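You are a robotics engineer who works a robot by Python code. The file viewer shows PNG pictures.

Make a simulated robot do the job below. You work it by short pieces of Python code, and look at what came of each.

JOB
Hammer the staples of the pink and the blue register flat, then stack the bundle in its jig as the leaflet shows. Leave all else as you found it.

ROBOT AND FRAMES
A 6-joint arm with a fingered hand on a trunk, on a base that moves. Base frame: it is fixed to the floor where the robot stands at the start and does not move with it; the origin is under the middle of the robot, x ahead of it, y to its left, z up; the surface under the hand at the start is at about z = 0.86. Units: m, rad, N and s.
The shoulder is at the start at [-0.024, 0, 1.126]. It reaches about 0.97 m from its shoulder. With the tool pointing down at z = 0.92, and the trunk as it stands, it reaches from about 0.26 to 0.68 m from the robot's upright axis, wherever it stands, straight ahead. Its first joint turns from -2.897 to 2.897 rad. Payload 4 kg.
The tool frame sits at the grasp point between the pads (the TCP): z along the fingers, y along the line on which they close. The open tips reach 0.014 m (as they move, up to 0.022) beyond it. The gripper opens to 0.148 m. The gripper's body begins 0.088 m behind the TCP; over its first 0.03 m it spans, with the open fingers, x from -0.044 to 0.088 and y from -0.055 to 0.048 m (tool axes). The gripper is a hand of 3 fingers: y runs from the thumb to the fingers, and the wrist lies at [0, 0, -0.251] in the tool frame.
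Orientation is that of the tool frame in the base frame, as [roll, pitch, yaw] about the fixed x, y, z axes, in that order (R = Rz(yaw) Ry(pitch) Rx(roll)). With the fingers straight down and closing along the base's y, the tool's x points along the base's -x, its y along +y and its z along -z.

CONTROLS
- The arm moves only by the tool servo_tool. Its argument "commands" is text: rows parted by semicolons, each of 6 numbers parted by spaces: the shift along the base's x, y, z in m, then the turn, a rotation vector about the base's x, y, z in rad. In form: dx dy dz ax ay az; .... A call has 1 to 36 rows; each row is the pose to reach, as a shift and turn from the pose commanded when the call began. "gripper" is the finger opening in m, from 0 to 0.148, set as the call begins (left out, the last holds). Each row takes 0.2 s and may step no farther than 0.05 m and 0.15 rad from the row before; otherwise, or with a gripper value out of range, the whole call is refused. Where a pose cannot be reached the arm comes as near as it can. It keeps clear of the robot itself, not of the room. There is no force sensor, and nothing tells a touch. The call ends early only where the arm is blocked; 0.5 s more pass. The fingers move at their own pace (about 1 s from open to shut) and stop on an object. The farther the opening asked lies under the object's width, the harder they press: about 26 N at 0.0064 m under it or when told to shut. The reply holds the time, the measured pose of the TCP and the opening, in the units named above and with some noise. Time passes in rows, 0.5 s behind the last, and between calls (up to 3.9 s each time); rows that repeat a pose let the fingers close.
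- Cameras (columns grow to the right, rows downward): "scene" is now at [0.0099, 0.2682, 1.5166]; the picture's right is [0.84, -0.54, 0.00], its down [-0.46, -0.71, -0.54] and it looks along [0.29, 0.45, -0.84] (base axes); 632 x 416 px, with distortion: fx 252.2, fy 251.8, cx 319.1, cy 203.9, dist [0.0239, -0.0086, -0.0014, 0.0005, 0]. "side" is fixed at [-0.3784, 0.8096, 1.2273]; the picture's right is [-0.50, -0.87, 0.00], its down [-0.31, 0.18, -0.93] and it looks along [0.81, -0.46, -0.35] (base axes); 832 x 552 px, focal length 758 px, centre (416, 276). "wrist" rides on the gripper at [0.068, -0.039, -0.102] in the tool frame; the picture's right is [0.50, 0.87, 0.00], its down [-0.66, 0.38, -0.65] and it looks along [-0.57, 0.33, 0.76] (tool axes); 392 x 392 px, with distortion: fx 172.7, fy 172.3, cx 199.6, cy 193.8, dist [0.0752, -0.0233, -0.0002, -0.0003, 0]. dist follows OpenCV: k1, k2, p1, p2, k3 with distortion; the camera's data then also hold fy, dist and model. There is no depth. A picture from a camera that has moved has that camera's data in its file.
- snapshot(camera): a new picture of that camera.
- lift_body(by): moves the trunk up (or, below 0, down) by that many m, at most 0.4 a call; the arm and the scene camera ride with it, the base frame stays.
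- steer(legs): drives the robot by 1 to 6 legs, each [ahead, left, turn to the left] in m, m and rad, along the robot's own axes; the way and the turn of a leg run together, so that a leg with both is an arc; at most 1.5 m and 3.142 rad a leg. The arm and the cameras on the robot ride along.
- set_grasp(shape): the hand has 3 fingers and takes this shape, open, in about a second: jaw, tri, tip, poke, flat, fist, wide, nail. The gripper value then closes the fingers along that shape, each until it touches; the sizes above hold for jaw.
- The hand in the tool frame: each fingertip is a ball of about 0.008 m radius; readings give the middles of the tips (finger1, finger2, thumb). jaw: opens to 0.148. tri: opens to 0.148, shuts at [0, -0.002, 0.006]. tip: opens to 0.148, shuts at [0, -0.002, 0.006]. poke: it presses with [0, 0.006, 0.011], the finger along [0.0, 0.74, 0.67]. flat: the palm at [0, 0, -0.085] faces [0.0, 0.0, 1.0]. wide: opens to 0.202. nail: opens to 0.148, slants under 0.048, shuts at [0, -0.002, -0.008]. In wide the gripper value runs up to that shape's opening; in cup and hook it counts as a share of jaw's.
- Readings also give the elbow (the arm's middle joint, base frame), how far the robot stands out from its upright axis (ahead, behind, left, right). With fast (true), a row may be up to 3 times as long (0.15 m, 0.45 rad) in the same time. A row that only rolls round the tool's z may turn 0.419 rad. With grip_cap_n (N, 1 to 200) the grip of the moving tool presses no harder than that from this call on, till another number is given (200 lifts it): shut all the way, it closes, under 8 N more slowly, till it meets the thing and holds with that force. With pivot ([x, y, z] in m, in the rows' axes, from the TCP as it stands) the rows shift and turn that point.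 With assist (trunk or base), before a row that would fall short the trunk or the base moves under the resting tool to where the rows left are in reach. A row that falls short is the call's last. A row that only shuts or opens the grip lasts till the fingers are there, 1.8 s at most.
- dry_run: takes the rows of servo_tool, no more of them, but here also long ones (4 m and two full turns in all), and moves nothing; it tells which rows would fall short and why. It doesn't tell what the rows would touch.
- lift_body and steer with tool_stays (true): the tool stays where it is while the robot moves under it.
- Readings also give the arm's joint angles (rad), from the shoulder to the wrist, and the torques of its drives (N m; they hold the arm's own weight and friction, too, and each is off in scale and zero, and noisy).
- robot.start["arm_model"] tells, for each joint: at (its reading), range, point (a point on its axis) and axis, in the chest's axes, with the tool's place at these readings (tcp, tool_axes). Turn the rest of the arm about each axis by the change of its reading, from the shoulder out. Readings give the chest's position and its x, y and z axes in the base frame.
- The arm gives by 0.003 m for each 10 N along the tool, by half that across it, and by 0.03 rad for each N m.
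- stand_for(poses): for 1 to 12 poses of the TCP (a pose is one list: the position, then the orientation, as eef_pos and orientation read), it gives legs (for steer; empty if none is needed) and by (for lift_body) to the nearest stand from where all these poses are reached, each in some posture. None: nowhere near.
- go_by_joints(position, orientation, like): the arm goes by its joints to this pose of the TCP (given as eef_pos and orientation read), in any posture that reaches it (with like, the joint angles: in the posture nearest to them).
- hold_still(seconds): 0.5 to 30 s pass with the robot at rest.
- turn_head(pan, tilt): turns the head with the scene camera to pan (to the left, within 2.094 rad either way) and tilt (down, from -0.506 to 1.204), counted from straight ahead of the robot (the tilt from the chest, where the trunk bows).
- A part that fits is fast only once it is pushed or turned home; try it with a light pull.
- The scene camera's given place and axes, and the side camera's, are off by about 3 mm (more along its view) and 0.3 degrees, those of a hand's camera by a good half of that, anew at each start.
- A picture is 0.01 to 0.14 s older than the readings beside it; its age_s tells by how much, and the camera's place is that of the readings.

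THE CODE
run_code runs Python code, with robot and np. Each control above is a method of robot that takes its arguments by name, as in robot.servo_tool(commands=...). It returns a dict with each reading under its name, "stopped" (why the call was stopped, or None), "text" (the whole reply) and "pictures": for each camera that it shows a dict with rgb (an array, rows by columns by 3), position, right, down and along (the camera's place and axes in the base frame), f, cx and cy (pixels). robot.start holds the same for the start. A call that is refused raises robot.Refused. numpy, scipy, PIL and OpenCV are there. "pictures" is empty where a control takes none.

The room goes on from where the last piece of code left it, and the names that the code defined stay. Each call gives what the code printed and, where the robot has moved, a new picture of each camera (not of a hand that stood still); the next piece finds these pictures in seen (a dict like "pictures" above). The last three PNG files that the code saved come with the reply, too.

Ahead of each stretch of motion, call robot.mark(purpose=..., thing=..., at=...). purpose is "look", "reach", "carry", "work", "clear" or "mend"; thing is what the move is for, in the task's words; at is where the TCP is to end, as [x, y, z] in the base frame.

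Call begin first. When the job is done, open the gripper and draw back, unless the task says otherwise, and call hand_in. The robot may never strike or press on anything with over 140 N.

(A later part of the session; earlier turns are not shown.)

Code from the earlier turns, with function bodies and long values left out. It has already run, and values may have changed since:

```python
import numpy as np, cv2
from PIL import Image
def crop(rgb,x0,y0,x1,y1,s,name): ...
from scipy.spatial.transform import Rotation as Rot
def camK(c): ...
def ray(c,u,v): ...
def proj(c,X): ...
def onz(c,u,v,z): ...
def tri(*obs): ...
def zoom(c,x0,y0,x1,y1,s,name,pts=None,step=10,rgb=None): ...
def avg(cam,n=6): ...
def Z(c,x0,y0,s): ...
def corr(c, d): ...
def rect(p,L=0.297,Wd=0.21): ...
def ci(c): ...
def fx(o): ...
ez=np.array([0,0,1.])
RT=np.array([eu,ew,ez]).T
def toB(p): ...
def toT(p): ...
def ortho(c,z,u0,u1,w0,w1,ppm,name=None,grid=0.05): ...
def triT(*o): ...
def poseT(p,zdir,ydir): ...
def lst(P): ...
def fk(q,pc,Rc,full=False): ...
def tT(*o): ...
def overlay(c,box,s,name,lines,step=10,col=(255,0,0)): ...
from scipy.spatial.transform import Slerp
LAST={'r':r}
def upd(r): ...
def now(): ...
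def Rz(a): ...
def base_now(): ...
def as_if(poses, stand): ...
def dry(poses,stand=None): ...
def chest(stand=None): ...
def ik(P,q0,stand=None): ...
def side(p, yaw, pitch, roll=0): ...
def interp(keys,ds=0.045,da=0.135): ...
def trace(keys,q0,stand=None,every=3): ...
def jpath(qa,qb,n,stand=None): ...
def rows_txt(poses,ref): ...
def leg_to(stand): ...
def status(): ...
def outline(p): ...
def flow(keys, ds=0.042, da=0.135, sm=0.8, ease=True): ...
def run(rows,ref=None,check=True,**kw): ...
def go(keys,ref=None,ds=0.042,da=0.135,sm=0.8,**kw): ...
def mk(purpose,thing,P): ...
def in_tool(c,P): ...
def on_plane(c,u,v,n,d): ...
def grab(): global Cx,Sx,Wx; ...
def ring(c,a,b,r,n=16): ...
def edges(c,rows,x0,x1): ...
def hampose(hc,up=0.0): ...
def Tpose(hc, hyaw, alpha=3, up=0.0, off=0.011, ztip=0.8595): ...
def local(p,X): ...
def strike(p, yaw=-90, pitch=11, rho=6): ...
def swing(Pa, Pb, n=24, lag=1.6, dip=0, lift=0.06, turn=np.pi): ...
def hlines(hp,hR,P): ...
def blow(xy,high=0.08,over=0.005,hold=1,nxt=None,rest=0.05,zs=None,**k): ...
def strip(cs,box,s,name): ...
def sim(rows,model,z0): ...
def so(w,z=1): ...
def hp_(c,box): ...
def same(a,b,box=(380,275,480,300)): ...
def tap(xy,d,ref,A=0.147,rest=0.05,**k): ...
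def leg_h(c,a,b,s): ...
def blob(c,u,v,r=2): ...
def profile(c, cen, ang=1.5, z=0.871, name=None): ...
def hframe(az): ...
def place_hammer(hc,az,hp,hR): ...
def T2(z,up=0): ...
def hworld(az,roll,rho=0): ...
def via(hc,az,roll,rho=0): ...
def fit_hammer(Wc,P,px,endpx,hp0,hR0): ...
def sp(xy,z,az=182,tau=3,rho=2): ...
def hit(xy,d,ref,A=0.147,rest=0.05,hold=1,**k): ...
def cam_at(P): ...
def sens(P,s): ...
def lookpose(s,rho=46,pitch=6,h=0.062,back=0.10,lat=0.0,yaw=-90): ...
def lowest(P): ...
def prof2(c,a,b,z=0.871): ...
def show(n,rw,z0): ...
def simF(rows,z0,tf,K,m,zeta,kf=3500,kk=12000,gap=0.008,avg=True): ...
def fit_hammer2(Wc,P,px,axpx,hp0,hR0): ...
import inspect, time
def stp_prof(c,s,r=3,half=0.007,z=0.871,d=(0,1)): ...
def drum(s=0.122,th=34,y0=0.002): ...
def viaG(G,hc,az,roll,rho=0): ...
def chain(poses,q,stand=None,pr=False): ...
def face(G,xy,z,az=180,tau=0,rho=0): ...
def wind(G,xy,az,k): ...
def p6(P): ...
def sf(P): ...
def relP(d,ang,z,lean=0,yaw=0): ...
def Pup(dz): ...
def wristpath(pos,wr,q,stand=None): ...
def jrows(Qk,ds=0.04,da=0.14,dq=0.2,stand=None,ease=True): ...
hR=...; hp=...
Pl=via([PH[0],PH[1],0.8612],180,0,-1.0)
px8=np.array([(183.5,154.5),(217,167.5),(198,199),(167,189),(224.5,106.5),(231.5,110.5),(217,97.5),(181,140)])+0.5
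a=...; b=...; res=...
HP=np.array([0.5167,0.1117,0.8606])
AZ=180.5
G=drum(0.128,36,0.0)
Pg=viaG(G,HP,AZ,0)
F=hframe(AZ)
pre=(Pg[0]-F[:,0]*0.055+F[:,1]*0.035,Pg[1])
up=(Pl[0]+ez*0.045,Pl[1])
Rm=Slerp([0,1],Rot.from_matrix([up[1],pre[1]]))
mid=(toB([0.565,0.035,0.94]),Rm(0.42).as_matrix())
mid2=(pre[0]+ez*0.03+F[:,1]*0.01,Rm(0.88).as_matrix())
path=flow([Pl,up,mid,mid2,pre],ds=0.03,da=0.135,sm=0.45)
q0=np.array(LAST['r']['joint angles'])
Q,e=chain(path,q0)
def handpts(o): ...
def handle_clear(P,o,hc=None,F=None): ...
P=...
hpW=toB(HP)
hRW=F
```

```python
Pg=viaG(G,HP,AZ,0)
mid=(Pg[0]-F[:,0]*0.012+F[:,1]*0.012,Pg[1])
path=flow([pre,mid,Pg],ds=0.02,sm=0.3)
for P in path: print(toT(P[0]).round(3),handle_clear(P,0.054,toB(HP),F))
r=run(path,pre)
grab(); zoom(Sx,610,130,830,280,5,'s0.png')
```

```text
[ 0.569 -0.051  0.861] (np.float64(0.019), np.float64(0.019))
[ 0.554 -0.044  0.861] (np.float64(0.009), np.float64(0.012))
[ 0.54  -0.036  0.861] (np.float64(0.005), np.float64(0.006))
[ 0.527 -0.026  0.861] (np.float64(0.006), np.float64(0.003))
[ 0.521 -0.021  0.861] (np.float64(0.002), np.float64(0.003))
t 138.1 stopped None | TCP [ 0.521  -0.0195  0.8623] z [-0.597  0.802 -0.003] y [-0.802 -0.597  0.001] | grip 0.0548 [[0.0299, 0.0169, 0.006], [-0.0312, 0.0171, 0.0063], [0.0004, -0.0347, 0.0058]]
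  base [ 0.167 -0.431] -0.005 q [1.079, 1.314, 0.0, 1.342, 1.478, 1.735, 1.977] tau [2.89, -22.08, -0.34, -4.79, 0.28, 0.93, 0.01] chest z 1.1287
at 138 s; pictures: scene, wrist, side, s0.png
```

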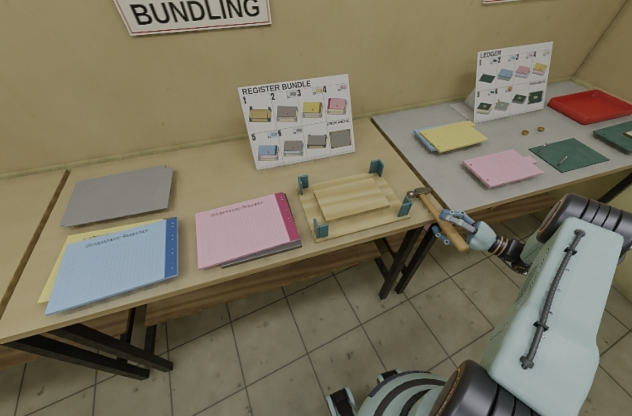

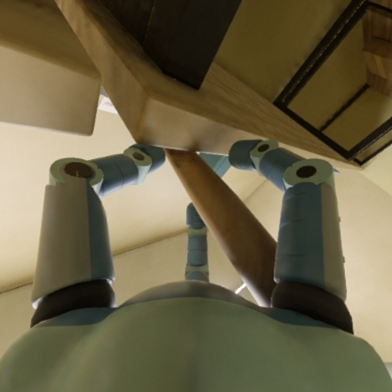

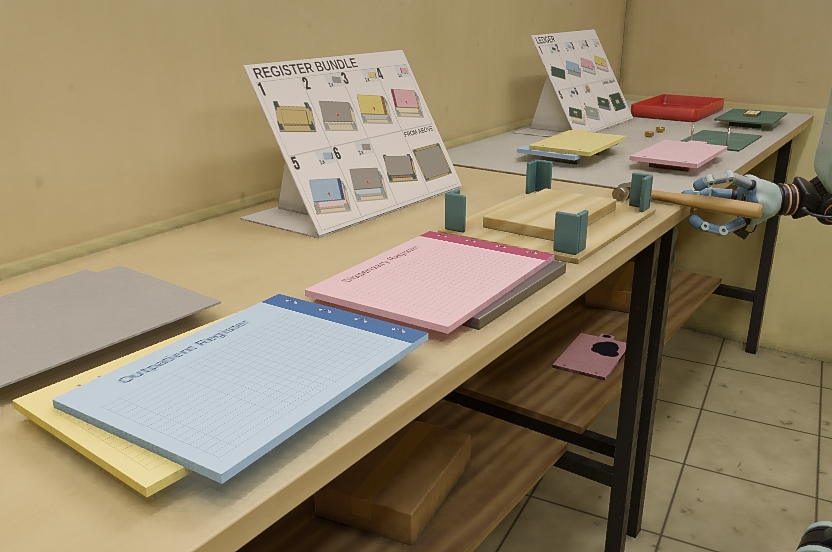

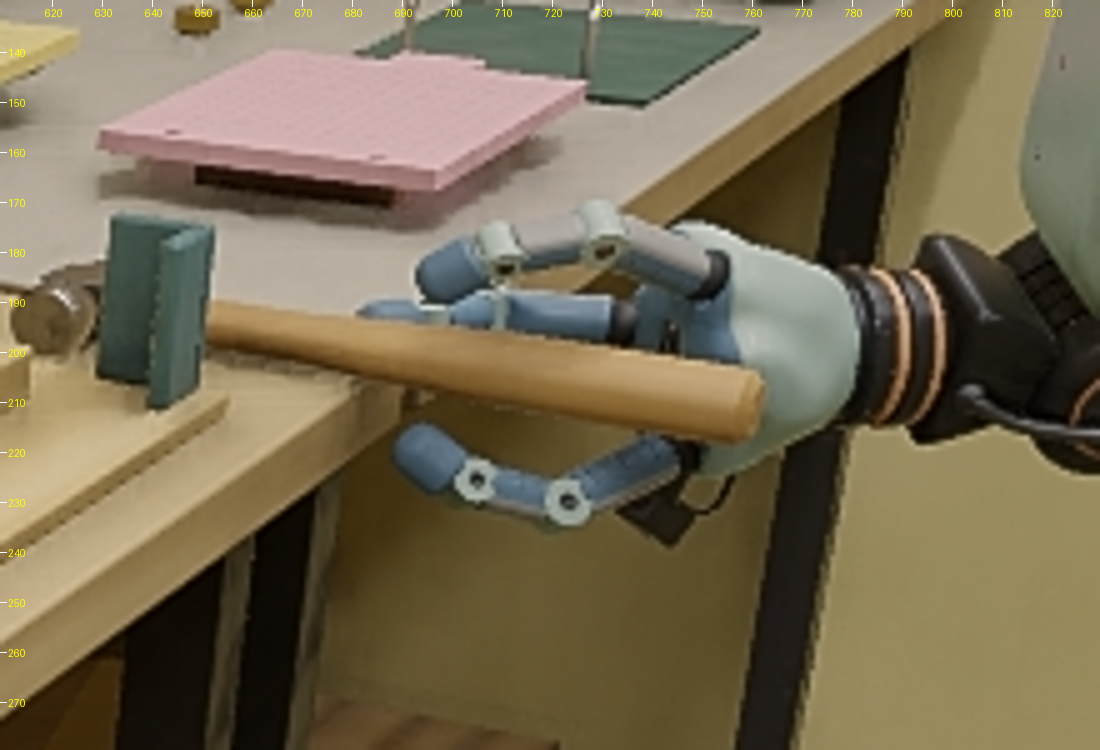

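```python
r=run([Pg],Pg,gripper=0.026)
grab(); zoom(Sx,610,130,830,280,5,'s0.png'); zoom(Wx,100,80,340,330,4,'w.png')
```

```text
t 139.5 stopped None | TCP [ 0.5206 -0.0206  0.8615] z [-0.598  0.802 -0.003] y [-0.802 -0.598  0.   ] | grip 0.0305 [[0.0178, 0.01, 0.0049], [-0.0176, 0.0098, 0.0038], [0.0002, -0.0214, 0.0048]]
  base [ 0.167 -0.431] -0.005 q [1.079, 1.314, 0.0, 1.34, 1.48, 1.735, 1.977] tau [2.72, -21.88, -0.26, -3.71, 0.0, 1.04, -0.04] chest z 1.1287
at 140 s; pictures: scene, wrist, side, s0.png, w.png
```

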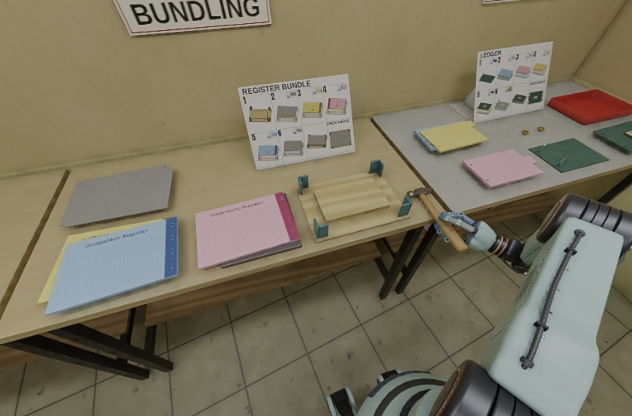

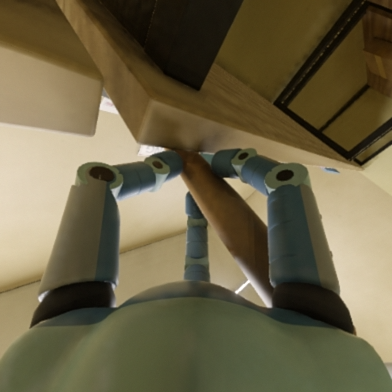

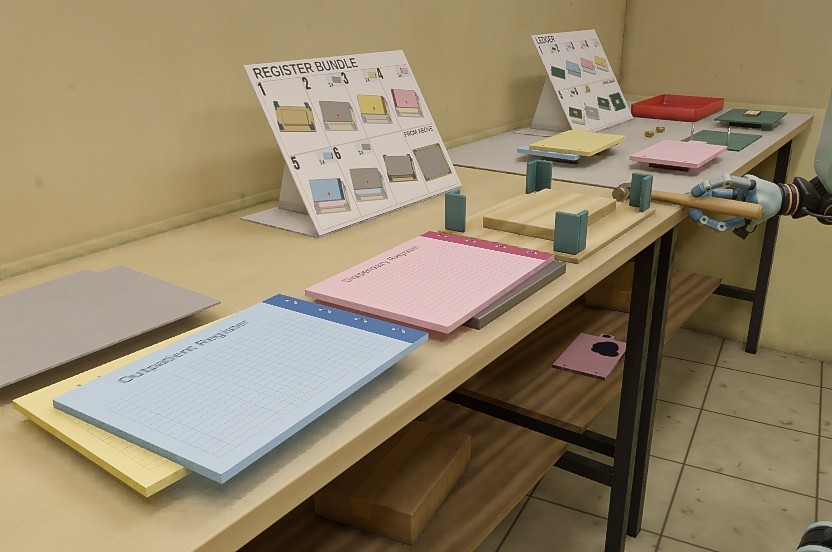

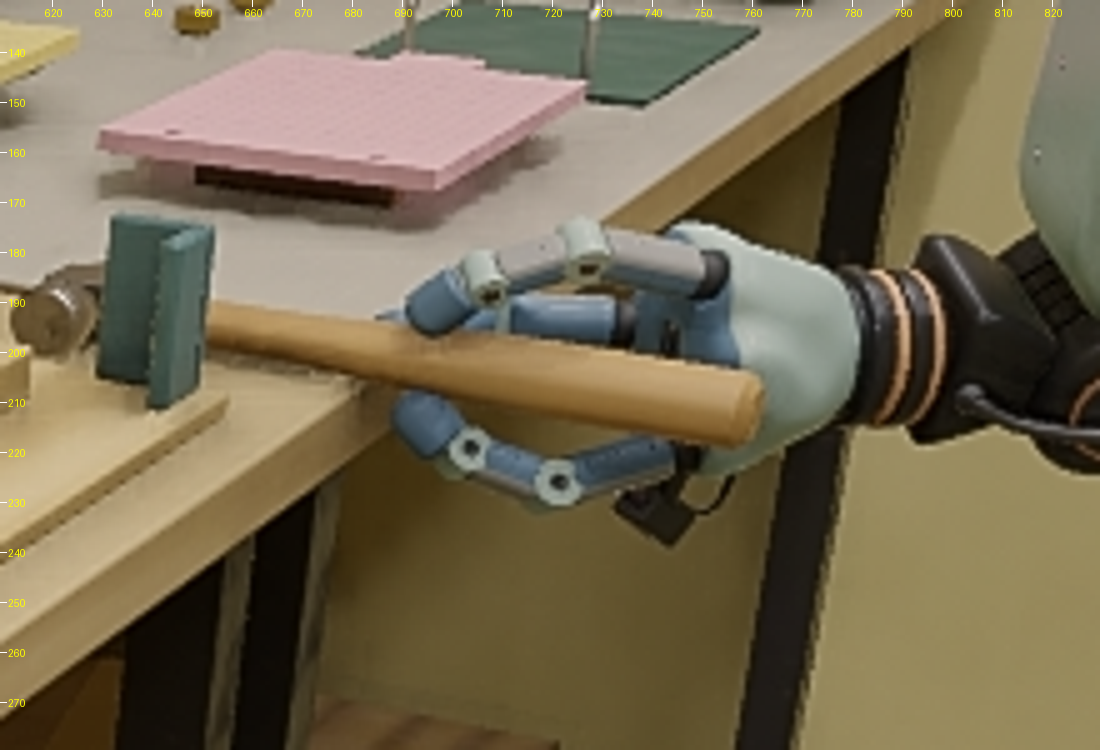

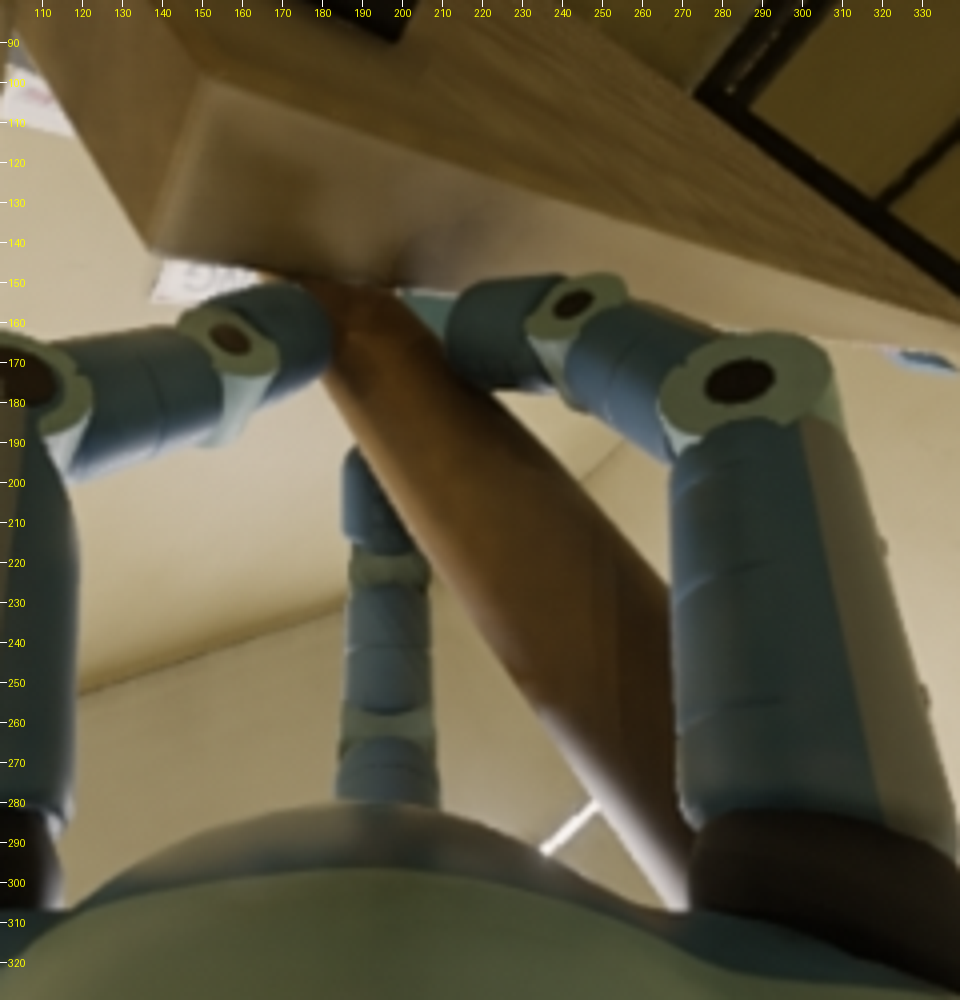

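```python
mk("work","hammer handle",Pg)
Pb=(Pg[0]+F[:,1]*0.02,Pg[1])
r=run([(Pg[0]+F[:,1]*0.008,Pg[1]),(Pg[0]+F[:,1]*0.016,Pg[1]),Pb],Pg)
grab(); zoom(Sx,610,150,830,250,5,'s0.png')
r=run([Pb],Pb,gripper=0.040)
grab(); zoom(Sx,610,150,830,250,5,'s1.png')
Image.fromarray(np.r_[np.array(Image.open('s0.png')),np.array(Image.open('s1.png'))]).save('s2.png')
```

```text
t 141.4 stopped None | TCP [ 0.5219 -0.0406  0.8626] z [-0.596  0.803 -0.007] y [-0.803 -0.596 -0.   ] | grip 0.0292 [[0.0189, 0.0109, 0.0054], [-0.0164, 0.0097, 0.0043], [-0.0005, -0.0186, 0.0036]]
  base [ 0.167 -0.431] -0.005 q [1.112, 1.304, 0.0, 1.379, 1.445, 1.745, 1.948] tau [3.33, -22.37, -0.17, -3.98, 0.32, 1.58, 0.02] chest z 1.1287
t 142.5 stopped None | TCP [ 0.5219 -0.0408  0.863 ] z [-0.597  0.802 -0.004] y [-0.802 -0.597  0.   ] | grip 0.0396 [[0.0238, 0.0131, 0.0055], [-0.021, 0.0114, 0.004], [-0.0004, -0.0242, 0.0055]]
  base [ 0.167 -0.431] -0.005 q [1.112, 1.304, 0.0, 1.379, 1.443, 1.745, 1.948] tau [3.03, -21.75, -0.5, -4.3, 0.36, 1.0, -0.03] chest z 1.1287
at 142 s; pictures: scene, wrist, side, s0.png, s1.png, s2.png
```

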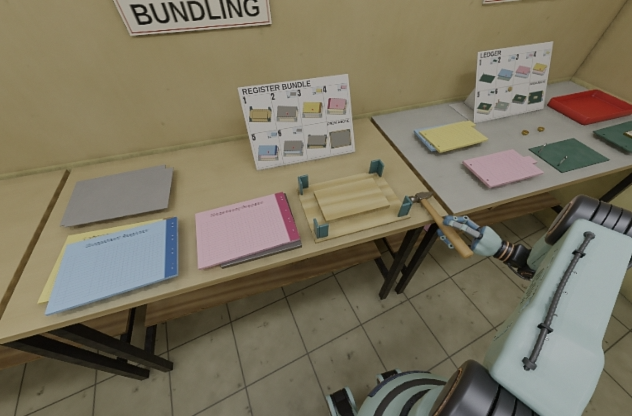

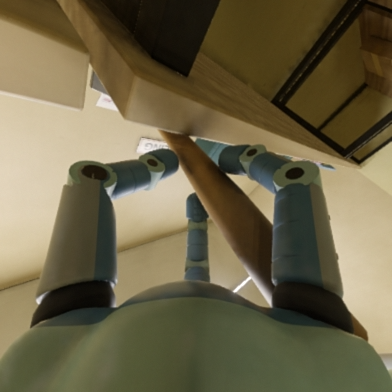

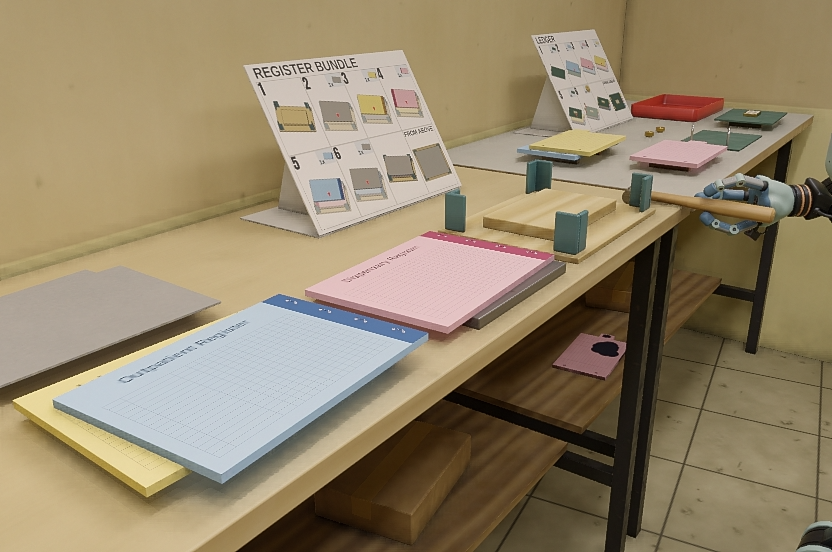

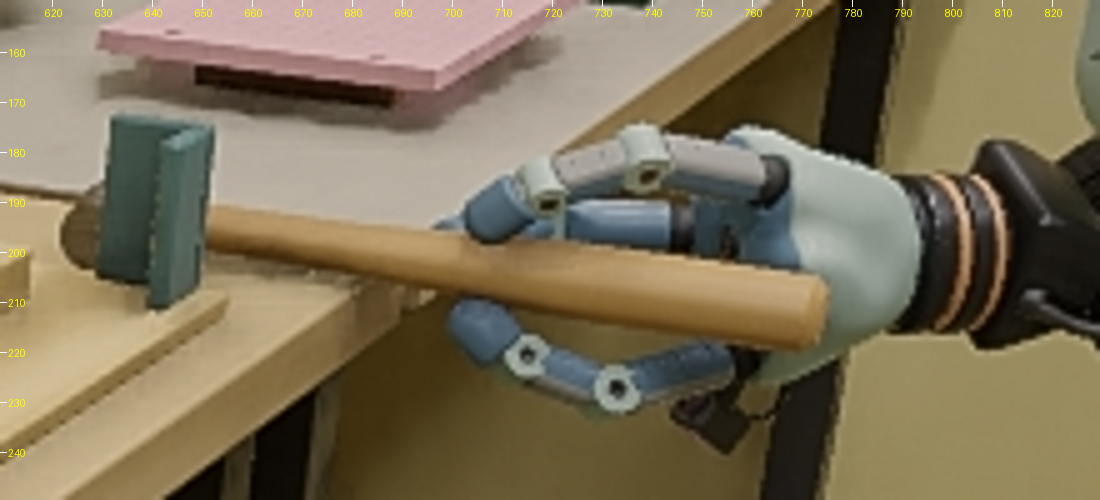

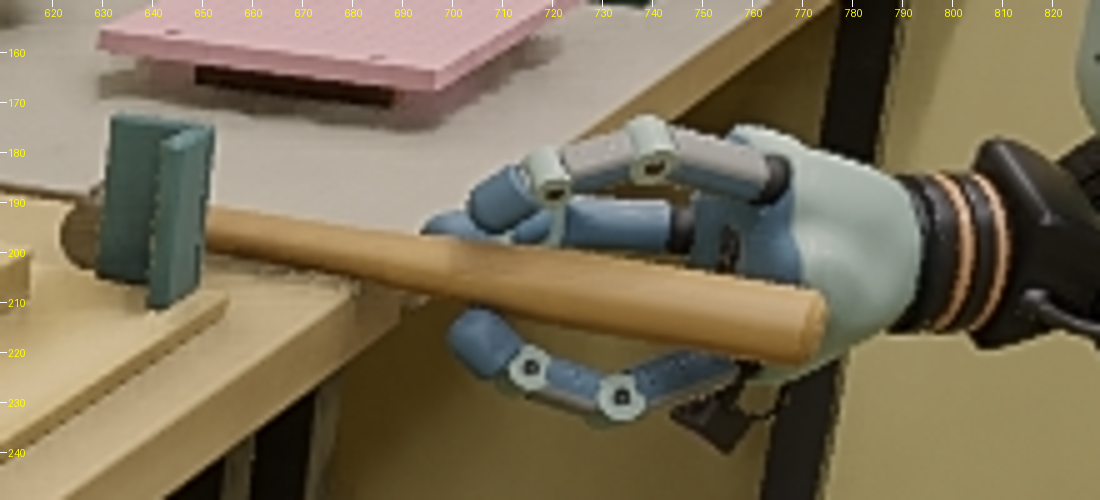

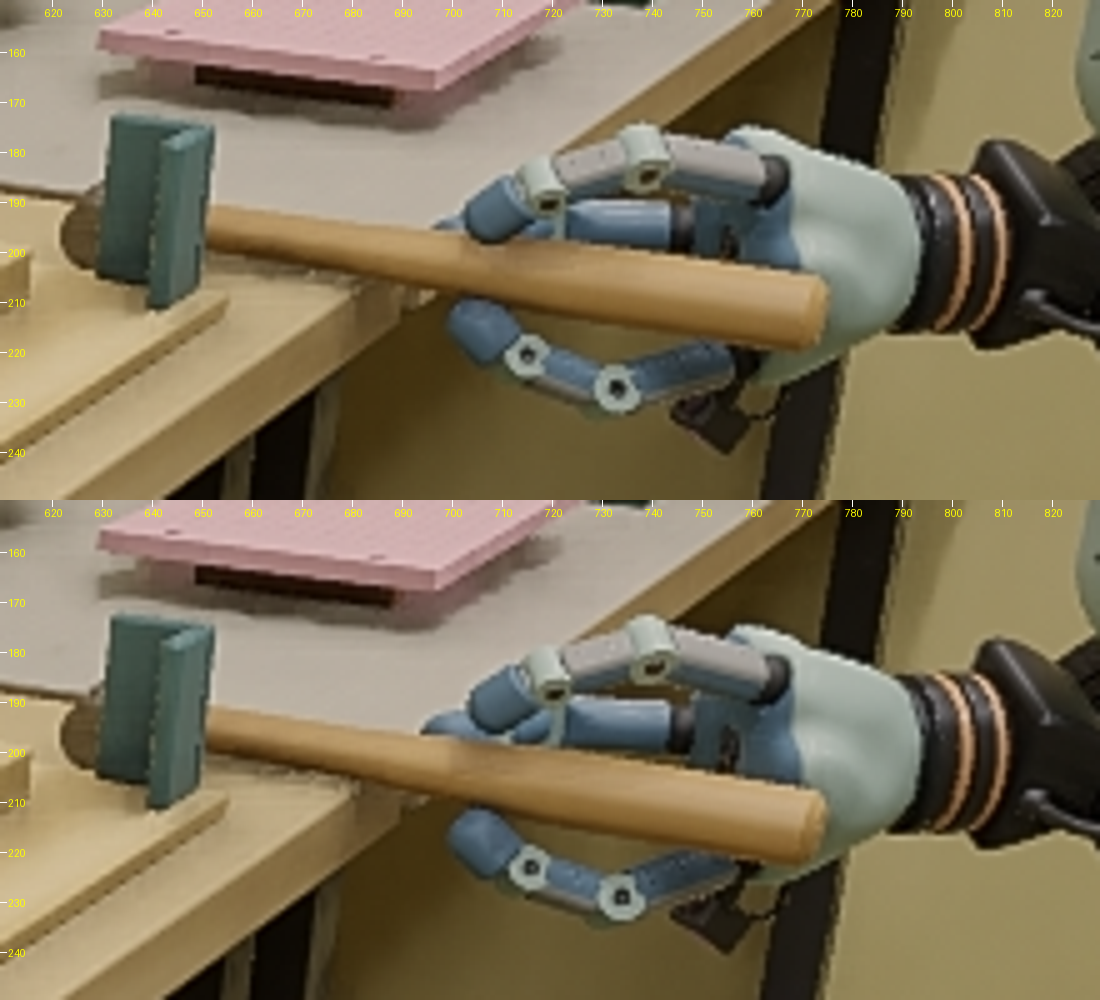

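```python
HP2=HP+np.array([0,-0.02,0]); hpW=toB(HP2); hRW=hframe(AZ)
pts_=np.array([hpW+t*hRW[:,1] for t in (0,0.05,0.1,0.15,0.2,0.243)])
zoom(Wx,100,80,392,380,4,'w.png',pts=pts_)
zoom(Cx,400,170,500,270,10,'c.png',pts=pts_)
print(proj(Sx,pts_[-1]))
```

```text
[[772.54374162 210.91864598]]
at 142 s; pictures: w.png, c.png
```

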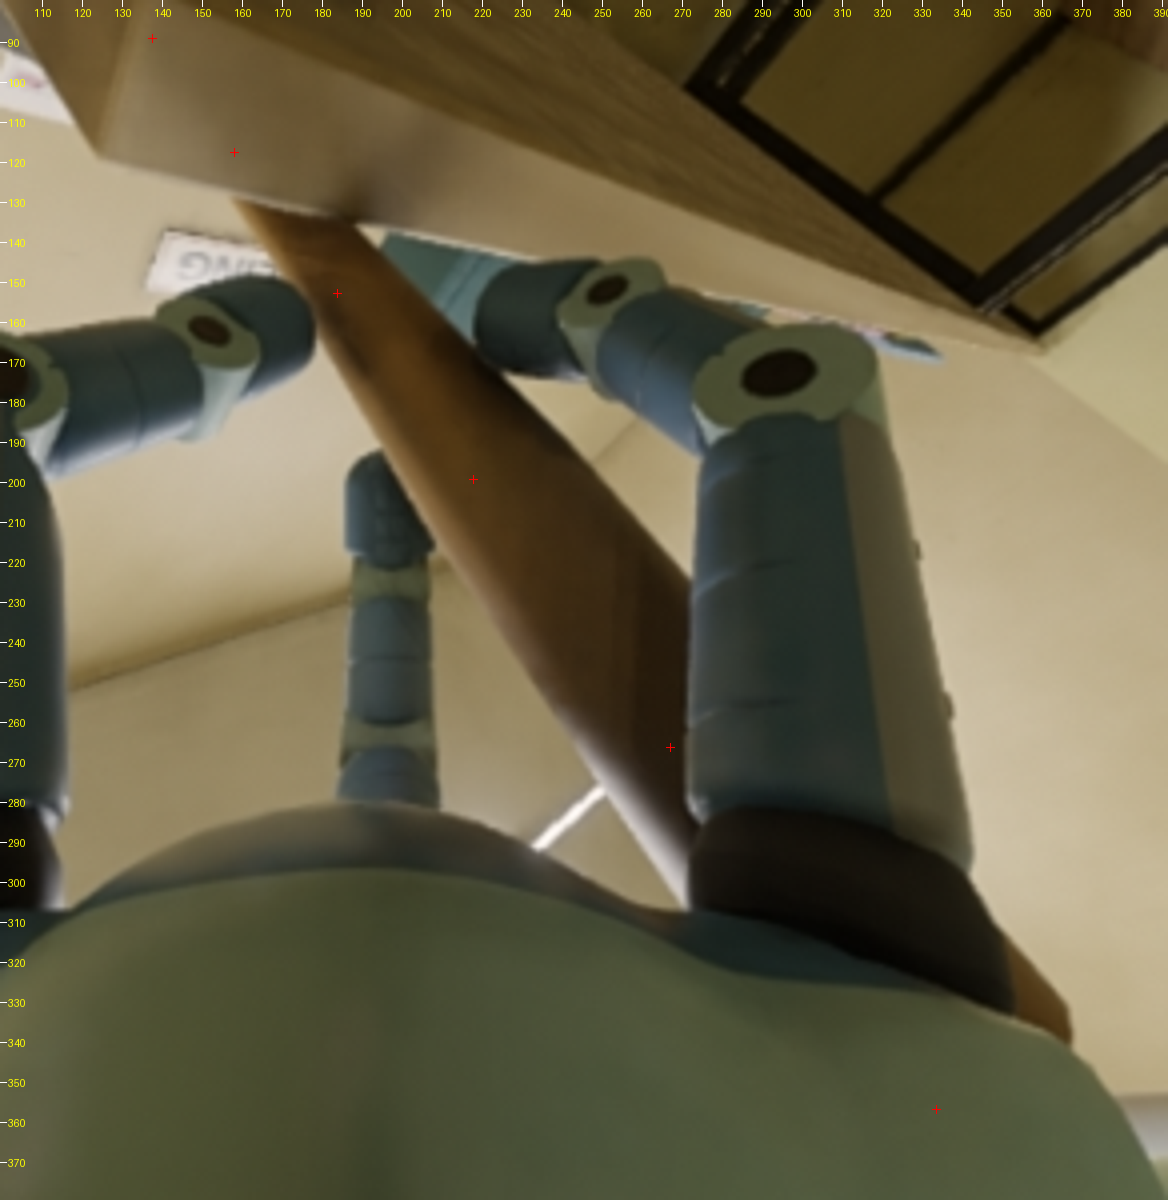

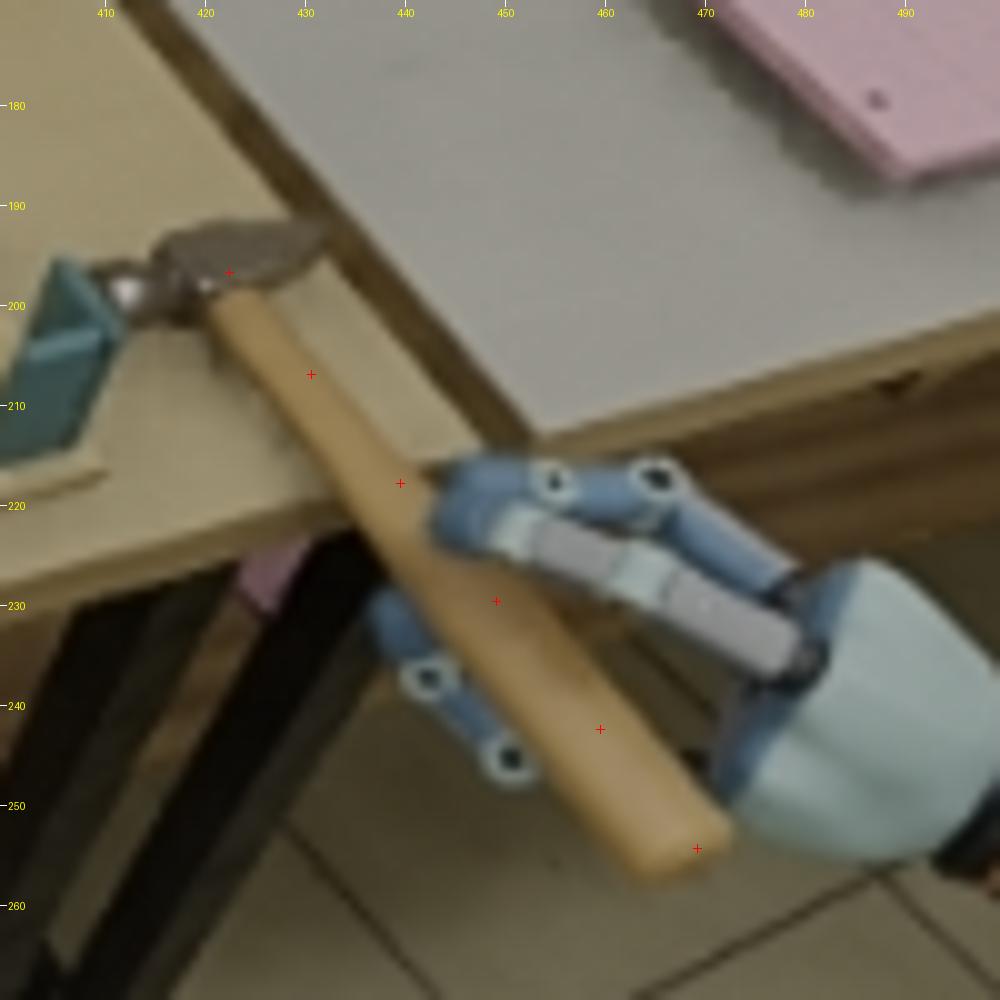

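```python
HP2=np.array([0.5157,0.0917,0.8588])
G=drum(0.108,35,0.0)
Pg2=viaG(G,HP2,180,0)
print(toT(Pg2[0]),toT(Pb[0]))
mk("reach","hammer handle",Pg2)
r=run(flow([Pb,Pg2],ds=0.012,sm=0),Pb)
r=run([Pg2],Pg2,gripper=0.023)
P1=viaG(G,HP2+[0,0.002,0.04],180,28)
mk("carry","hammer",P1)
r=run(flow([Pg2,viaG(G,HP2+[0,0,0.015],180,5),P1],ds=0.012,da=0.12,sm=0.4),Pg2)
grab(); zoom(Sx,590,110,830,260,5,'s0.png'); 
overlay(Wx,(60,40,392,380),3,'w.png',hlines(G[0],G[1],now()))
```

```text
[ 0.51914146 -0.02121491  0.8588    ] [ 0.52156046 -0.04111751  0.8606    ]
t 143.5 stopped None | TCP [ 0.5189 -0.0203  0.8606] z [-0.577  0.817 -0.003] y [-0.817 -0.577  0.   ] | grip 0.0392 [[0.0241, 0.0144, 0.0061], [-0.0238, 0.0124, 0.0048], [-0.0003, -0.0275, 0.0055]]
  base [ 0.167 -0.431] -0.005 q [1.079, 1.302, 0.0, 1.379, 1.499, 1.723, 1.955] tau [2.96, -22.21, -0.08, -4.11, 0.35, 0.96, -0.08] chest z 1.1287
t 145.0 stopped None | TCP [ 0.519  -0.0201  0.8602] z [-0.575  0.818 -0.004] y [-0.818 -0.575 -0.   ] | grip 0.0278 [[0.0166, 0.0091, 0.0053], [-0.0143, 0.0068, 0.0033], [0.0001, -0.0181, 0.0047]]
  base [ 0.167 -0.431] -0.005 q [1.079, 1.304, 0.0, 1.379, 1.499, 1.721, 1.955] tau [3.45, -22.72, -0.02, -4.45, 0.36, 1.57, -0.02] chest z 1.1287
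t 146.7 stopped None | TCP [ 0.5182 -0.0184  0.9031] z [-0.51   0.817 -0.268] y [-0.723 -0.576 -0.381] | grip 0.0268 [[0.0167, 0.0104, 0.0051], [-0.0135, 0.0045, 0.0023], [0.0, -0.0128, 0.0017]]
  base [ 0.167 -0.431] -0.005 q [1.084, 1.021, 0.0, 1.625, 1.442, 1.459, 1.59] tau [3.13, -21.6, -0.15, -5.4, 0.8, 1.57, -0.07] chest z 1.1287
at 147 s; pictures: scene, wrist, side, s0.png, w.png
```

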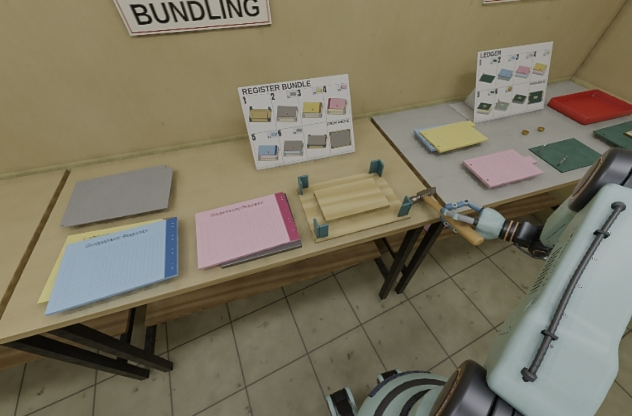

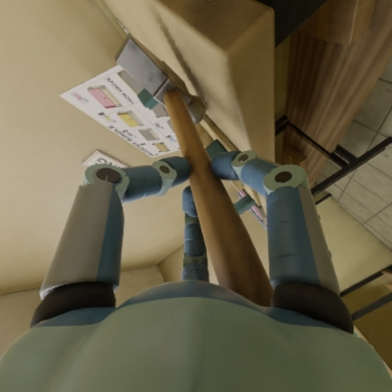

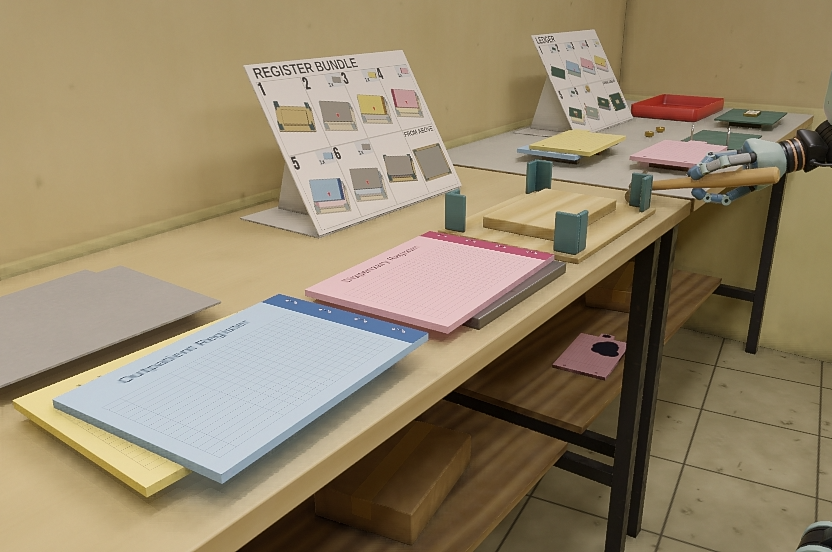

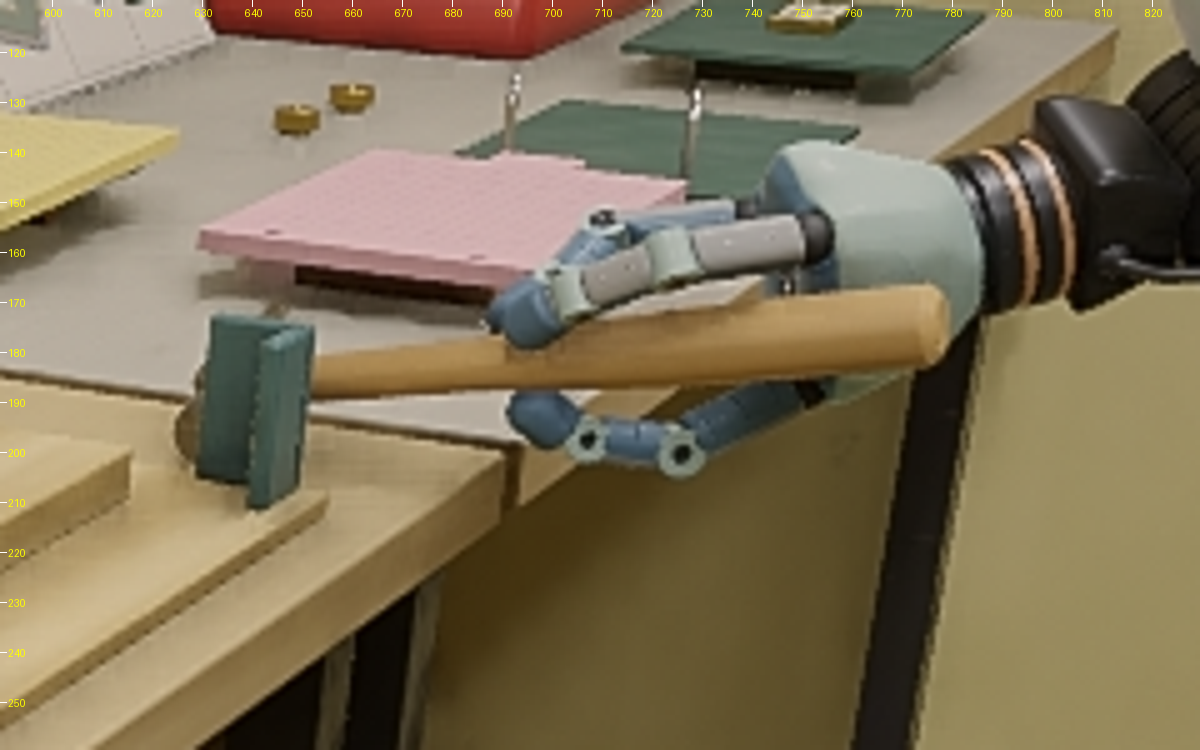

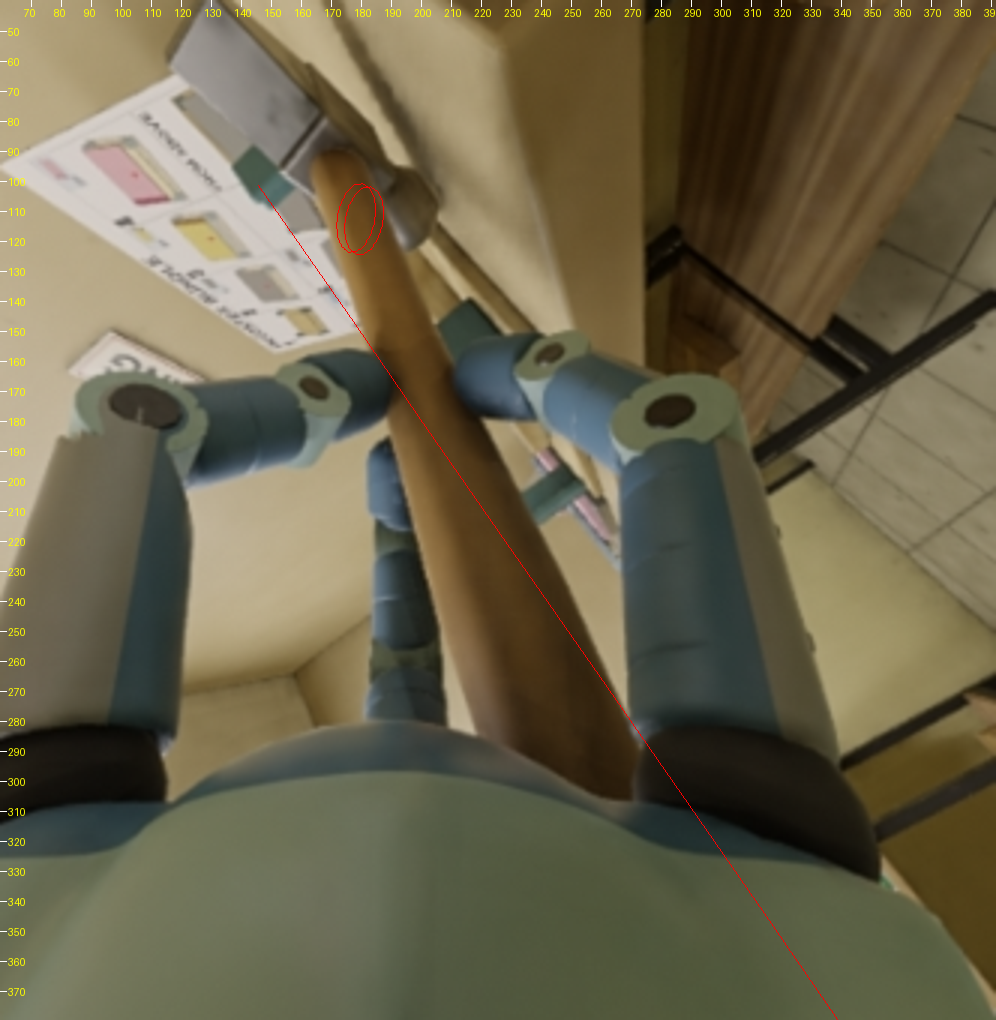

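```python
mk("mend","hammer",Pg2)
r=run(flow([P1,viaG(G,HP2+[0,0,0.015],180,5),Pg2],ds=0.03,da=0.145,sm=0.2,ease=False),P1,check=False)
r=run([Pg2],Pg2,gripper=0.042)
grab(); zoom(Sx,590,110,830,260,5,'s0.png'); 
hpW=toB(HP2); hRW=hframe(180)
pts_=np.array([hpW+t*hRW[:,1] for t in (0,0.05,0.1,0.15,0.2,0.243)])
zoom(Wx,100,80,392,380,4,'w.png',pts=pts_)
zoom(Cx,400,170,500,270,10,'c.png',pts=pts_)
```

```text
t 148.0 stopped None | TCP [ 0.5187 -0.0217  0.863 ] z [-0.572  0.82   0.003] y [-0.82  -0.572 -0.002] | grip 0.0276 [[0.0209, 0.007, 0.0052], [-0.0097, 0.0095, 0.002], [-0.0003, -0.0133, 0.0012]]
  base [ 0.167 -0.431] -0.005 q [1.082, 1.302, 0.0, 1.382, 1.506, 1.73, 1.95] tau [1.43, -18.47, -0.12, -2.35, -0.79, -0.44, -0.1] chest z 1.1302
t 149.3 stopped None | TCP [ 0.5187 -0.021   0.861 ] z [-0.571  0.821  0.   ] y [-0.821 -0.571 -0.003] | grip 0.043 [[0.025, 0.0142, 0.0047], [-0.0253, 0.0143, 0.0068], [0.0, -0.0293, 0.0055]]
  base [ 0.167 -0.431] -0.005 q [1.08, 1.302, 0.0, 1.386, 1.504, 1.724, 1.946] tau [2.9, -21.95, -0.24, -4.19, 0.31, 0.96, -0.1] chest z 1.1301
at 149 s; pictures: scene, wrist, side, s0.png, w.png, c.png
```

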